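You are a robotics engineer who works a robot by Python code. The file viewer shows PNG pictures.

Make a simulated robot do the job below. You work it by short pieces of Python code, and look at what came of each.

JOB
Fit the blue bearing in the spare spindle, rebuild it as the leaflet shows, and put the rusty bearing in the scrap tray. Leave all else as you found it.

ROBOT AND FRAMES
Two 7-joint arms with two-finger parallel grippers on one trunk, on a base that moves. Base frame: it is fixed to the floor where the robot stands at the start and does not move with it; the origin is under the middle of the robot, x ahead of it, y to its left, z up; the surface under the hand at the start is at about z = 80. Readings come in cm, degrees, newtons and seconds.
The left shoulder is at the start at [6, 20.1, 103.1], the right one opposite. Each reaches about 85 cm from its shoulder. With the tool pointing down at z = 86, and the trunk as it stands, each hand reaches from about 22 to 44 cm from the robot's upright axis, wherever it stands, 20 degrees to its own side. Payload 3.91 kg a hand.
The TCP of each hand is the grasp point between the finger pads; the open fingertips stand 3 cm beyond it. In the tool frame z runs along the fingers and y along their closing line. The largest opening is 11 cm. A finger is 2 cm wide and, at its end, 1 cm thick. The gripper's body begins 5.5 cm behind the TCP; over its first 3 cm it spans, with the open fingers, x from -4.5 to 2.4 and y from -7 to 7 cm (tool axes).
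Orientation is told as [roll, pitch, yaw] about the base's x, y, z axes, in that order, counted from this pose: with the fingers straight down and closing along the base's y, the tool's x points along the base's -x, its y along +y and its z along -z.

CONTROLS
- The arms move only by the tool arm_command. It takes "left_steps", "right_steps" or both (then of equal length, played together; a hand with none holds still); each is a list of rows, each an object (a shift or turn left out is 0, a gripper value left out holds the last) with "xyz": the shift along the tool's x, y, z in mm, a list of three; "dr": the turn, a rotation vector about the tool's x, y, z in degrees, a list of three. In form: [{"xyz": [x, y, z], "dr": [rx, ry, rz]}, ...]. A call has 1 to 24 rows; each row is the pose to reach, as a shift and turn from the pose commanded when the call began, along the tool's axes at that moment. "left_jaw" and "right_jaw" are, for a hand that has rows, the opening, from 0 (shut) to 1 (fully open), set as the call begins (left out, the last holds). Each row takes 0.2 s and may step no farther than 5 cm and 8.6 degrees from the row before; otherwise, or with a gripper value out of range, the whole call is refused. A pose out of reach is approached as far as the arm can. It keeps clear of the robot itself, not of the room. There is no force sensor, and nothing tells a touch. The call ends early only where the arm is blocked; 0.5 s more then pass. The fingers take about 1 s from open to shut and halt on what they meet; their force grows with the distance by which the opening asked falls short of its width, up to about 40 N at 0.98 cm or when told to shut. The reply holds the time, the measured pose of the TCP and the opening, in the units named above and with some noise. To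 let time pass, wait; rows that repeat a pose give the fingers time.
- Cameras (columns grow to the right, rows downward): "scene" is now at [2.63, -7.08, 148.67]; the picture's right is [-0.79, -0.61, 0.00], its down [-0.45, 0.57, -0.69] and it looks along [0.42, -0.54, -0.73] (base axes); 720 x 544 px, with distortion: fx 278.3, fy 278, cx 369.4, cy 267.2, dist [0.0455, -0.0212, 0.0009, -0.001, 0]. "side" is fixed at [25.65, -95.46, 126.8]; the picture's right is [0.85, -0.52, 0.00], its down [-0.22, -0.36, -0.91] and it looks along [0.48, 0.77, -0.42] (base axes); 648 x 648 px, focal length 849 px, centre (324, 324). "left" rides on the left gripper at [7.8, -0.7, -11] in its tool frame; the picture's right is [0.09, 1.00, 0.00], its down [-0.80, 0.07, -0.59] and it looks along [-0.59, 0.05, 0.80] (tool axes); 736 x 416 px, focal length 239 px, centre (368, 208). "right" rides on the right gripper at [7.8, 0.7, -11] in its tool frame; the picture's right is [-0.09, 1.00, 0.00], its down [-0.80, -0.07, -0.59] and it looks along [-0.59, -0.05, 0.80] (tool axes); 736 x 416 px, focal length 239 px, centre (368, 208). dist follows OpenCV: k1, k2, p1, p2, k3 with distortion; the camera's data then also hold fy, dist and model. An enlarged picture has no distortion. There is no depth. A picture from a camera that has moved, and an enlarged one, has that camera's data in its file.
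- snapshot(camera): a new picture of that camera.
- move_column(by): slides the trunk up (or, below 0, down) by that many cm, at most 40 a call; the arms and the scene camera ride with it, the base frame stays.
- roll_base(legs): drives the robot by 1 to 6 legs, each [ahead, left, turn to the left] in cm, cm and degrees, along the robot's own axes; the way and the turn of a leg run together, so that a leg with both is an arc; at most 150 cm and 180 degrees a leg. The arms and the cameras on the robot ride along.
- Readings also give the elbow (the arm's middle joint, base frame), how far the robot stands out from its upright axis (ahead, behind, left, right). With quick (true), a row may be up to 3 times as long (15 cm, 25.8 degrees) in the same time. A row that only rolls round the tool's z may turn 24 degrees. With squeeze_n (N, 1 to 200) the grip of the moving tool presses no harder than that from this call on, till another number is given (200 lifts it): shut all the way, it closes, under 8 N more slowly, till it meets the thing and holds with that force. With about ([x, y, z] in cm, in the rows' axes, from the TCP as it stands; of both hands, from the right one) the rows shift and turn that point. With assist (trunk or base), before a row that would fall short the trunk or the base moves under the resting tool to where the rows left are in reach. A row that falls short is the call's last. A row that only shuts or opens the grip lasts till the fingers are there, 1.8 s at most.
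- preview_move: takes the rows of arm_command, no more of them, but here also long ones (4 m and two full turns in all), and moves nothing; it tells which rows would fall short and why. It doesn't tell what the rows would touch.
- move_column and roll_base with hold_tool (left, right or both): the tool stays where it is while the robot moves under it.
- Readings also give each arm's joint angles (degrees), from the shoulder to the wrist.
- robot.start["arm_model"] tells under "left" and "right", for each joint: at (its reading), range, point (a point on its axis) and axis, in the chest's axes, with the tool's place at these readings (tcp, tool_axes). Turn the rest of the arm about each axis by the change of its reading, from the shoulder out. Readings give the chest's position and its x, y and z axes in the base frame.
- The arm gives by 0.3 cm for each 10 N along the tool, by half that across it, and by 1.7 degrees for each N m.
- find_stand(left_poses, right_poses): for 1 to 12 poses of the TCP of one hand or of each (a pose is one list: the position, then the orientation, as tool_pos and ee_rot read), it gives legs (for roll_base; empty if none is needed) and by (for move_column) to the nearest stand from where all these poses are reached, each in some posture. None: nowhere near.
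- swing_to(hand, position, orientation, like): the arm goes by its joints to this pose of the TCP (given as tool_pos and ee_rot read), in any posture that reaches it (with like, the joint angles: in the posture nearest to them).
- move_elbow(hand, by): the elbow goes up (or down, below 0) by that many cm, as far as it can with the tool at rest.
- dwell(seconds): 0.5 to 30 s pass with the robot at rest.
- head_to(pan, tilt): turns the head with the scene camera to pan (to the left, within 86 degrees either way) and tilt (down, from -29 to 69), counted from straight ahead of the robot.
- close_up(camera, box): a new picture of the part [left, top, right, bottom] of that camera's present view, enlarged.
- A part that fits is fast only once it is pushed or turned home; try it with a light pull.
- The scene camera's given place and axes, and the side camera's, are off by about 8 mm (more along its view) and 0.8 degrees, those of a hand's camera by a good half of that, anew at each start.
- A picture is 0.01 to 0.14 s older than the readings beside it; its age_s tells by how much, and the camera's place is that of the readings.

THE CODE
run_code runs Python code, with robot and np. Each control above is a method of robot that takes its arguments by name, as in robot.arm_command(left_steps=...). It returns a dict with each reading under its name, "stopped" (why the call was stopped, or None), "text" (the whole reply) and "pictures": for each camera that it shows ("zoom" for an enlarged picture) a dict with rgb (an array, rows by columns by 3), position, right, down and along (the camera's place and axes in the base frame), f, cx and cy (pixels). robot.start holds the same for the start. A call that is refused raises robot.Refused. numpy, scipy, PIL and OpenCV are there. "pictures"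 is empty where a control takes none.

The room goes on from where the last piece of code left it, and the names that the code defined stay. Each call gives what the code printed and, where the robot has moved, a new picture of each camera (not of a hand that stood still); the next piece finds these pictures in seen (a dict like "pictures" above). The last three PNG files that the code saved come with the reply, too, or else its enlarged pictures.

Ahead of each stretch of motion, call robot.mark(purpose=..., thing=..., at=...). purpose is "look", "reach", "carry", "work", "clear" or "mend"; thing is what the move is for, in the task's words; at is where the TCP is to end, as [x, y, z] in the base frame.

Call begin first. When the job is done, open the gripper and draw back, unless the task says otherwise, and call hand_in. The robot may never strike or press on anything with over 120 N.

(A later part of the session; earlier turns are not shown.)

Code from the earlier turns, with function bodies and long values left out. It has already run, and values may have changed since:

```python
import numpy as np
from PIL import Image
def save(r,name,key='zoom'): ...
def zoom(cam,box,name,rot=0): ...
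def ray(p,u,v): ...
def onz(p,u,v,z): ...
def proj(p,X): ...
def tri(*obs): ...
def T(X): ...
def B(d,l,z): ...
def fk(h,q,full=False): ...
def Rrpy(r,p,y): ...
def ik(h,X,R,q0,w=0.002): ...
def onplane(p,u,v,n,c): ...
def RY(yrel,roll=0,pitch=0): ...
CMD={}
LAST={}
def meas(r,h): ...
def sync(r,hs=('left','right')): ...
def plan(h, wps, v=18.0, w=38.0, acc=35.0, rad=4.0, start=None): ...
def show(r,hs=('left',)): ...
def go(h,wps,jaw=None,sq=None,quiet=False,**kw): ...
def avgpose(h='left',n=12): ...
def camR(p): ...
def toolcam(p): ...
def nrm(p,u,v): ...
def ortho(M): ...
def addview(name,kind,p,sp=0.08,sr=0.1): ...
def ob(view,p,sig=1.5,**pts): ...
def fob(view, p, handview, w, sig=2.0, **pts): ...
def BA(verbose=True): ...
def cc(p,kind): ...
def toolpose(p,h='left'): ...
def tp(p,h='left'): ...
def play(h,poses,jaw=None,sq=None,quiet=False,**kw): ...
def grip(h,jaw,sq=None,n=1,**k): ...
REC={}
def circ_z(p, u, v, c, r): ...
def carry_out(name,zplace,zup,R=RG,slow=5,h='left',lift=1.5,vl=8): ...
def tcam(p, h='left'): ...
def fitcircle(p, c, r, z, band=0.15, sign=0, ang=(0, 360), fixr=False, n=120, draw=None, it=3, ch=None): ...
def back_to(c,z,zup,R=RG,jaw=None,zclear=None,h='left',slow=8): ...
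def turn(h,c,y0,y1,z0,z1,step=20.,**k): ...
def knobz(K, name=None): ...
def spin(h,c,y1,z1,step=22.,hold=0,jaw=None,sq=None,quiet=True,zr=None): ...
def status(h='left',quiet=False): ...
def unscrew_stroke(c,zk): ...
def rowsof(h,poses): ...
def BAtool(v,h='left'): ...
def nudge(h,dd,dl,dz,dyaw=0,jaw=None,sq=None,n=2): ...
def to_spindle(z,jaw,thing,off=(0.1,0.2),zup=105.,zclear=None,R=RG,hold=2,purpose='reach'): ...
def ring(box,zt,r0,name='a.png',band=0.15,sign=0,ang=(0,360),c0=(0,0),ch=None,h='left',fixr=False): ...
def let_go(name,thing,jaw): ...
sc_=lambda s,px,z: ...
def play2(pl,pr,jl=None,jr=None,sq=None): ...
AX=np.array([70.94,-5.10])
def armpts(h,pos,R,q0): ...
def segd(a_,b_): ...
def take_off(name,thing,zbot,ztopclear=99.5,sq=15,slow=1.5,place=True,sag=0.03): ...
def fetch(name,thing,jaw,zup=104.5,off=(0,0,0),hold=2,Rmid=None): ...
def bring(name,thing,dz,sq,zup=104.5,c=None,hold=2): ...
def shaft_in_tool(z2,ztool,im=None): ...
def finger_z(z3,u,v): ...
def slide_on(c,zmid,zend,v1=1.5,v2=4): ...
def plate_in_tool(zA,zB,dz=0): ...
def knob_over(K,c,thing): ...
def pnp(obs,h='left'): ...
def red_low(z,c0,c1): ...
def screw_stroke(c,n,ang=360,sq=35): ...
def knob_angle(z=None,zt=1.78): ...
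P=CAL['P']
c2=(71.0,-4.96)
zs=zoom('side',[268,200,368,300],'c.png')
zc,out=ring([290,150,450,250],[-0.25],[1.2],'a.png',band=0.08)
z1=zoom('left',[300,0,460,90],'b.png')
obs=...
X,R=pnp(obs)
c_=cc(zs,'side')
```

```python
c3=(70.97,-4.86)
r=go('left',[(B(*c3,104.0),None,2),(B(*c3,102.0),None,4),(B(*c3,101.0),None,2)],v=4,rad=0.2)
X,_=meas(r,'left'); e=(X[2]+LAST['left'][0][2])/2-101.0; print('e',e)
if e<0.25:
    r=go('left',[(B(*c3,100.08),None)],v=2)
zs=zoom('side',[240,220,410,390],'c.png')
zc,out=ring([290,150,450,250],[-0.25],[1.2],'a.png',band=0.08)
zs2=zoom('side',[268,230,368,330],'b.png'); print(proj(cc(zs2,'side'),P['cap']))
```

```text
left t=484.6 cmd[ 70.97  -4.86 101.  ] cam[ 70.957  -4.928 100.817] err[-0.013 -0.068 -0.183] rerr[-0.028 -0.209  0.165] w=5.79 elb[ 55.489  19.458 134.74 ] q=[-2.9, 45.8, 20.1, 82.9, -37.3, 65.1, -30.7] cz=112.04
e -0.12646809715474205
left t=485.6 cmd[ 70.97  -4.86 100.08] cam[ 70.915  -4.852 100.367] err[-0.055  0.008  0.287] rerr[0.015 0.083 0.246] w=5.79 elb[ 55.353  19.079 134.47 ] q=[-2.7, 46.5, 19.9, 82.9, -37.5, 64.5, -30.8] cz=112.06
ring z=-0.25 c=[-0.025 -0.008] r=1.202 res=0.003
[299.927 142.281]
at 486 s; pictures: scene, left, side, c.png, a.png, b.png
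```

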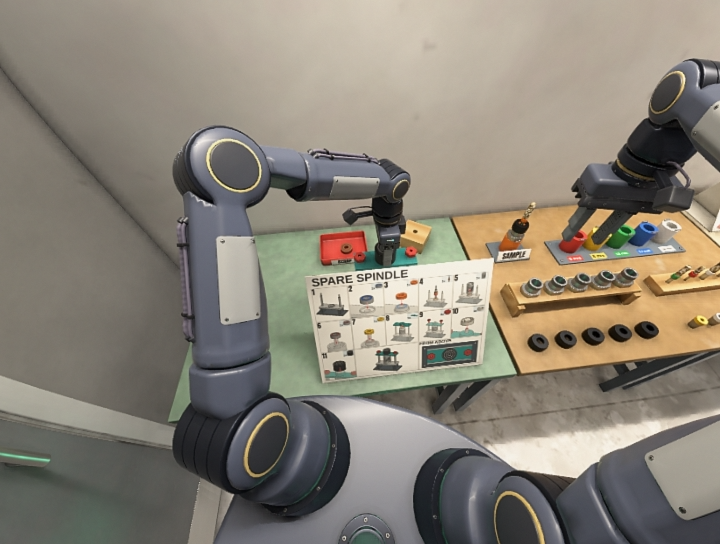

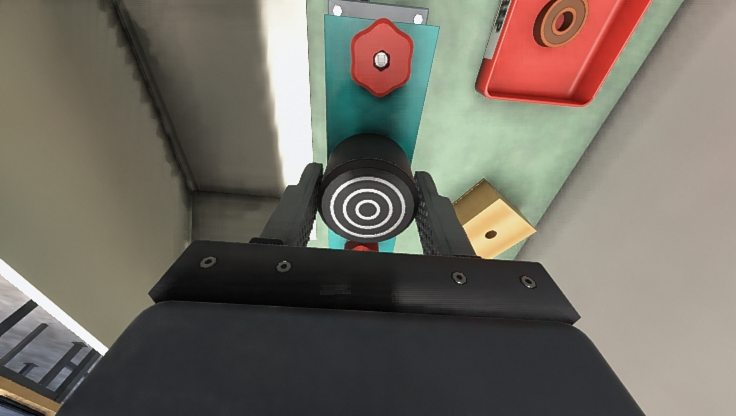

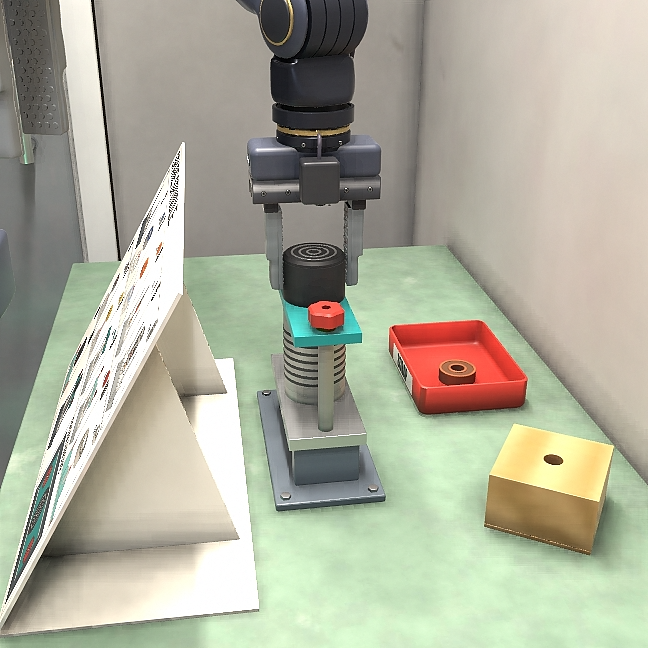

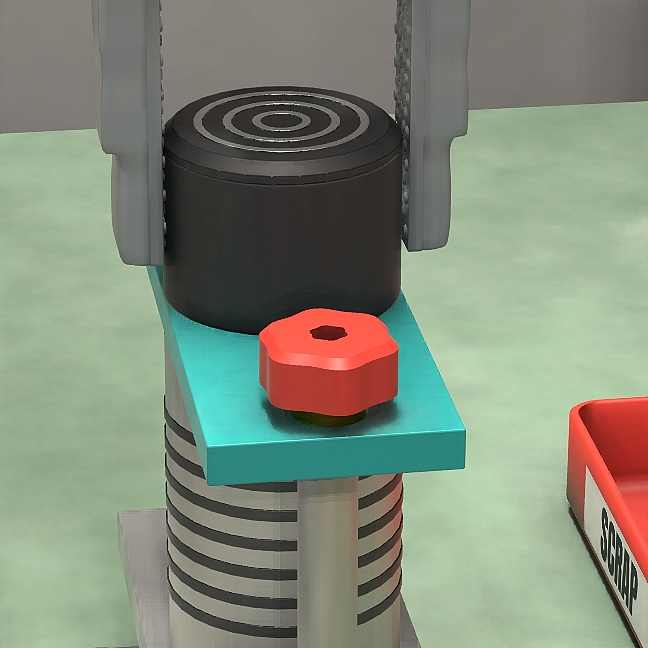

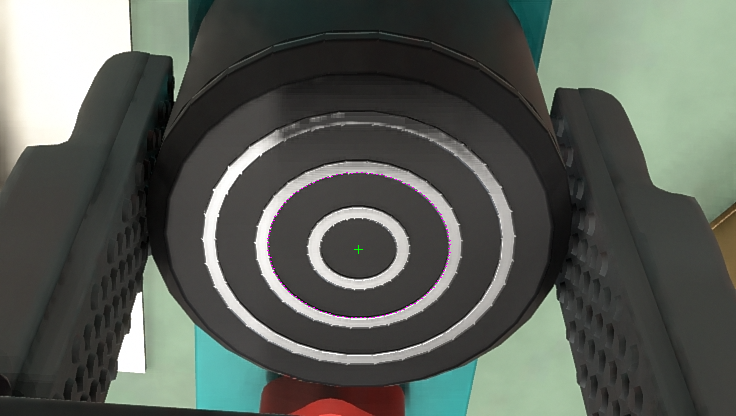

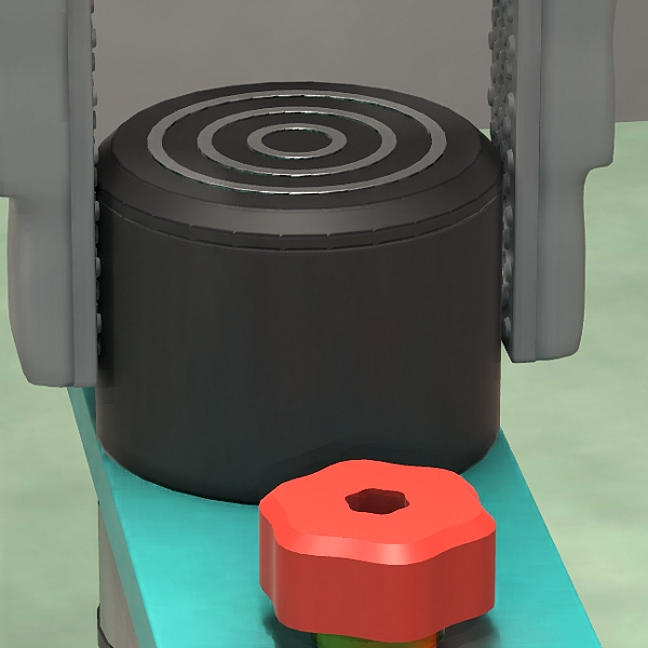

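```python
end=B(64,16,119)
robot.mark(purpose='clear',thing='cap',at=list(end))
grip('left',8.0,quiet=True)
ps=plan('left',[(B(*c3,103),None,10),(B(*c3,110),None),(end,None)],rad=3)
print(len(ps))
r=play2(ps,[CMD['right']]*len(ps),11,11,None)
print(r['text'][:600] if r else None)
zs=zoom('side',[240,220,410,390],'a.png')
zoom('side',[230,225,630,625],'b.png')
zoom('scene',[290,205,500,390],'c.png')
```

```text
13
left [ 64.  16. 119.] t=489.6 yaw=-153 z=119.00 err[ 0.032 -0.037 -0.112] rerr[0.001 0.096 0.148] w=10.94 q7=-58.6 elb[ 37.074  31.519 143.66 ]
right [ 54. -37. 121.] t=489.6 yaw=-153 z=121.00 err[-0.11   0.315  0.069] rerr[-0.031  0.018  0.033] w=10.98 q7=1.1 elb[ 23.161 -28.987 142.43 ]
time_s: 489.6
left_tool_pos: [65.0, -11.8, 118.92]
left_ee_rot: [0.0, 0.0, -112.8]
left_grip_width: 10.94
left_joint angles: [13.7, 4.8, 20.2, 95.7, -21.7, 82.7, -58.6]
left_elbow: [46.76, 13.47, 143.66]
right_tool_pos: [34.08, -55.61, 121.07]
right_ee_rot: [0.0, 0.0, -39.3]
right_grip_width: 10.98
right_joint angles: [-9.2, 18.9, -4.1, 75.1, -18.7, 87.9, 1.1]
right_elbow: [9.18, -35.95, 142.43]
left joints allow a turn about the tool's z of: [110.0, -230.0]
right joints allow a turn about the tool's z of: [180.0, -180.0]
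trunk travel left (down, up): [-56.4, 2.6]
robot x, y, heading: [17.73,
at 490 s; pictures: scene, right, left, side, a.png, b.png, c.png
```

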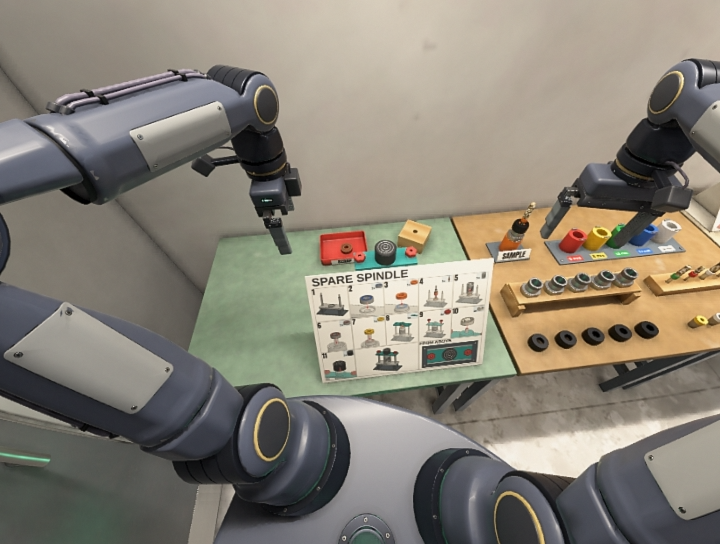

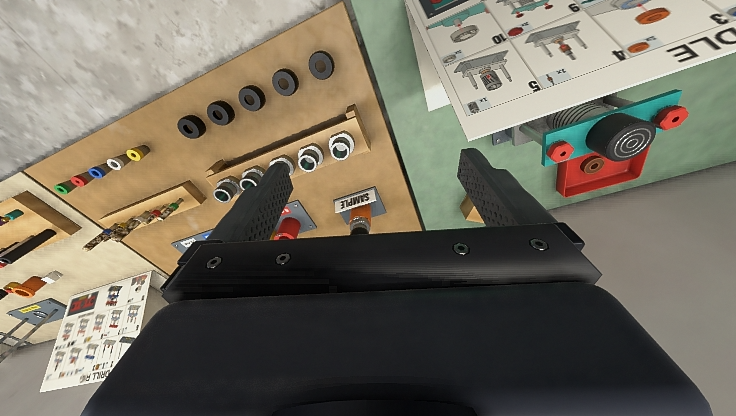

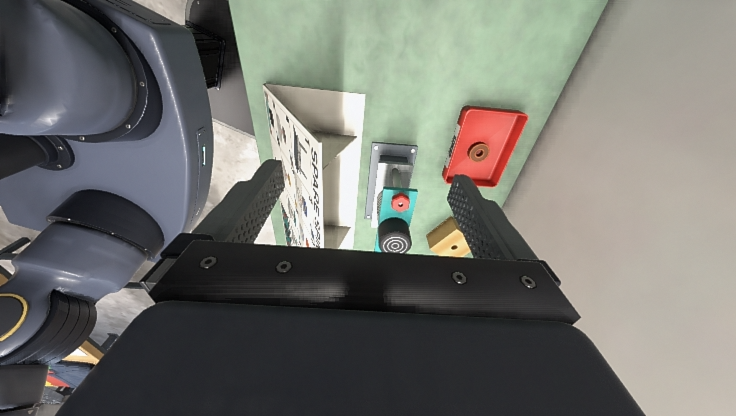

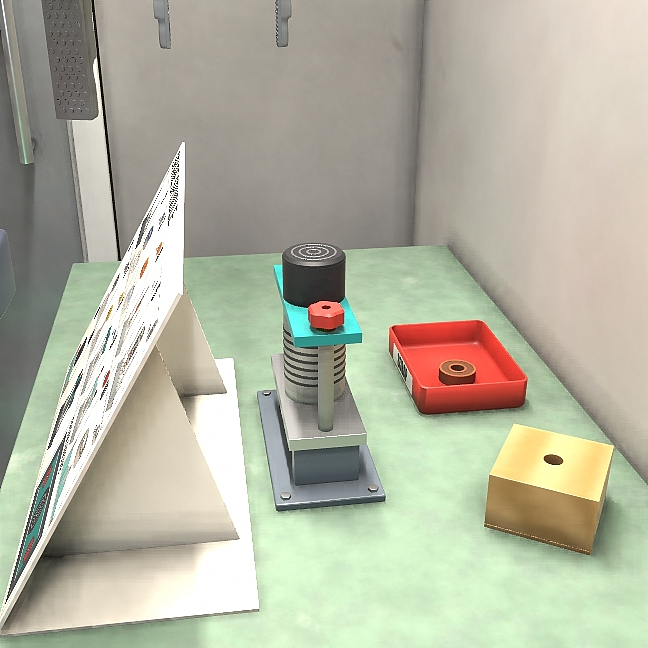

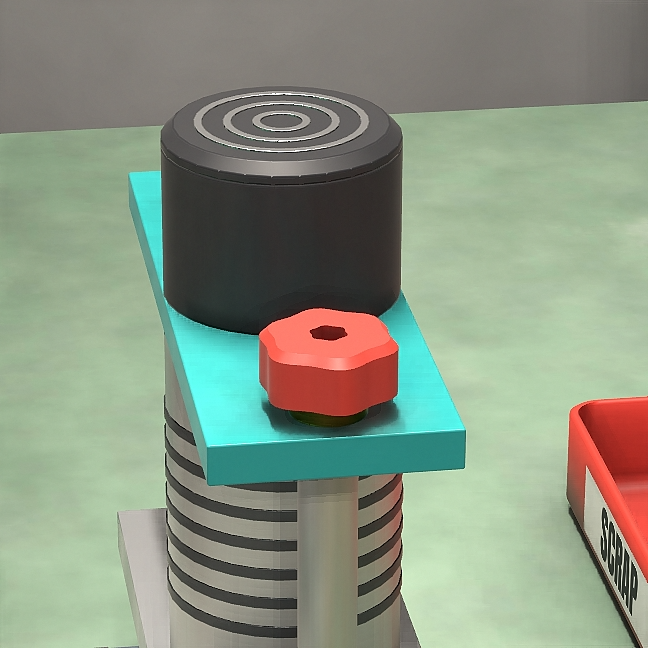

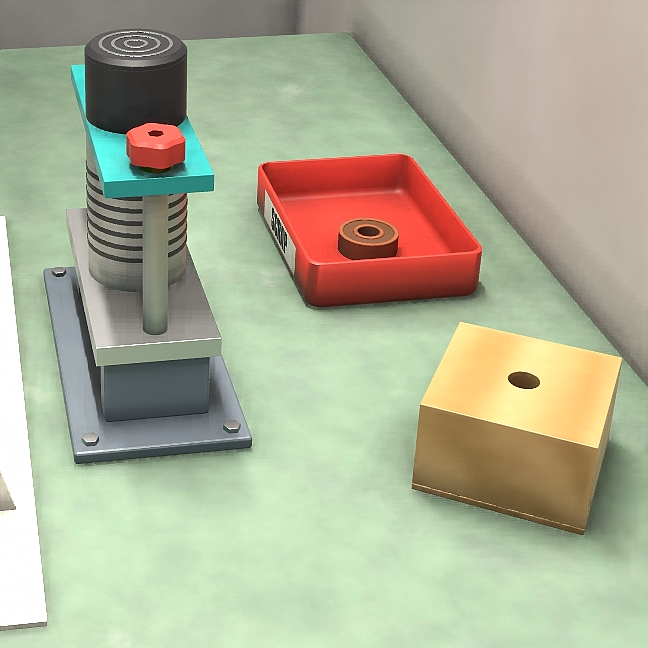

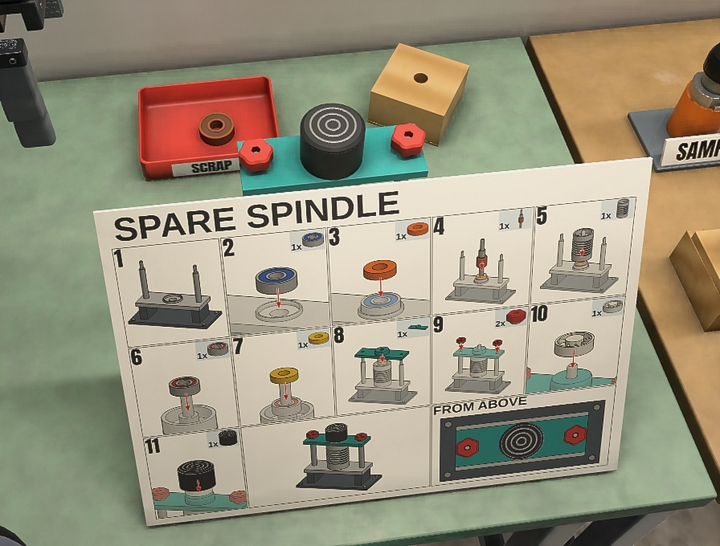

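```python
a=robot.start['pictures']['side']['rgb']; b=robot.snapshot(camera='side')['pictures']['side']['rgb']
d=np.clip(np.abs(a.astype(int)-b.astype(int))*3,0,255).astype(np.uint8)
Image.fromarray(np.hstack([a,b,d])).save('a.png')
zoom('left',[350,130,450,260],'b.png')
```

```text
at 490 s; pictures: a.png, b.png
```

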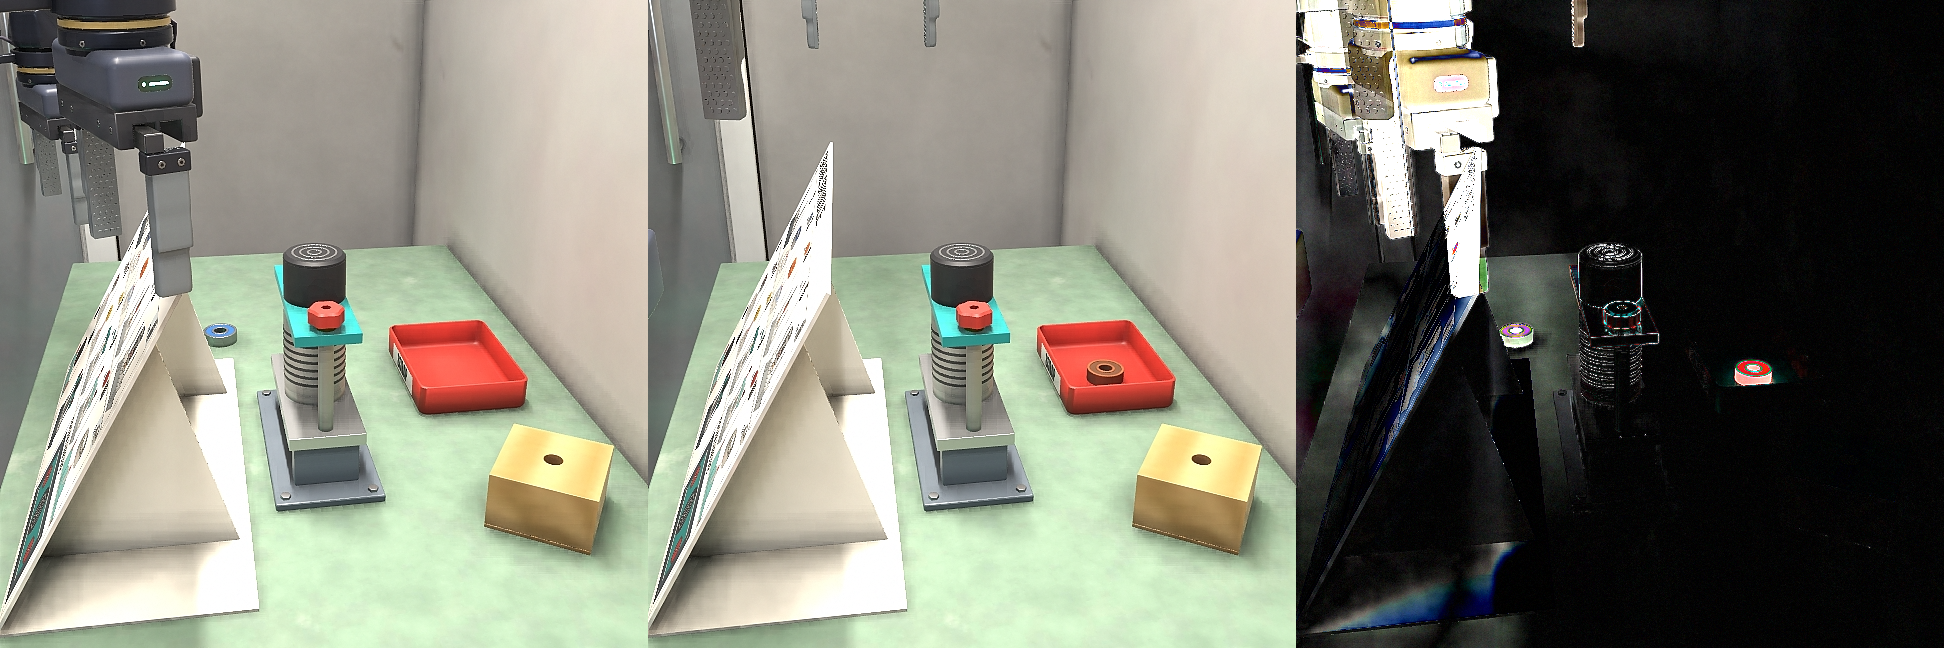

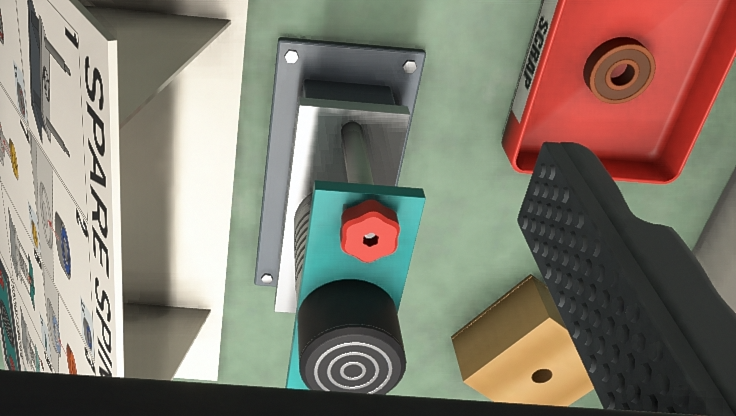

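Request:
hand_in()

```text
Handed in.
```

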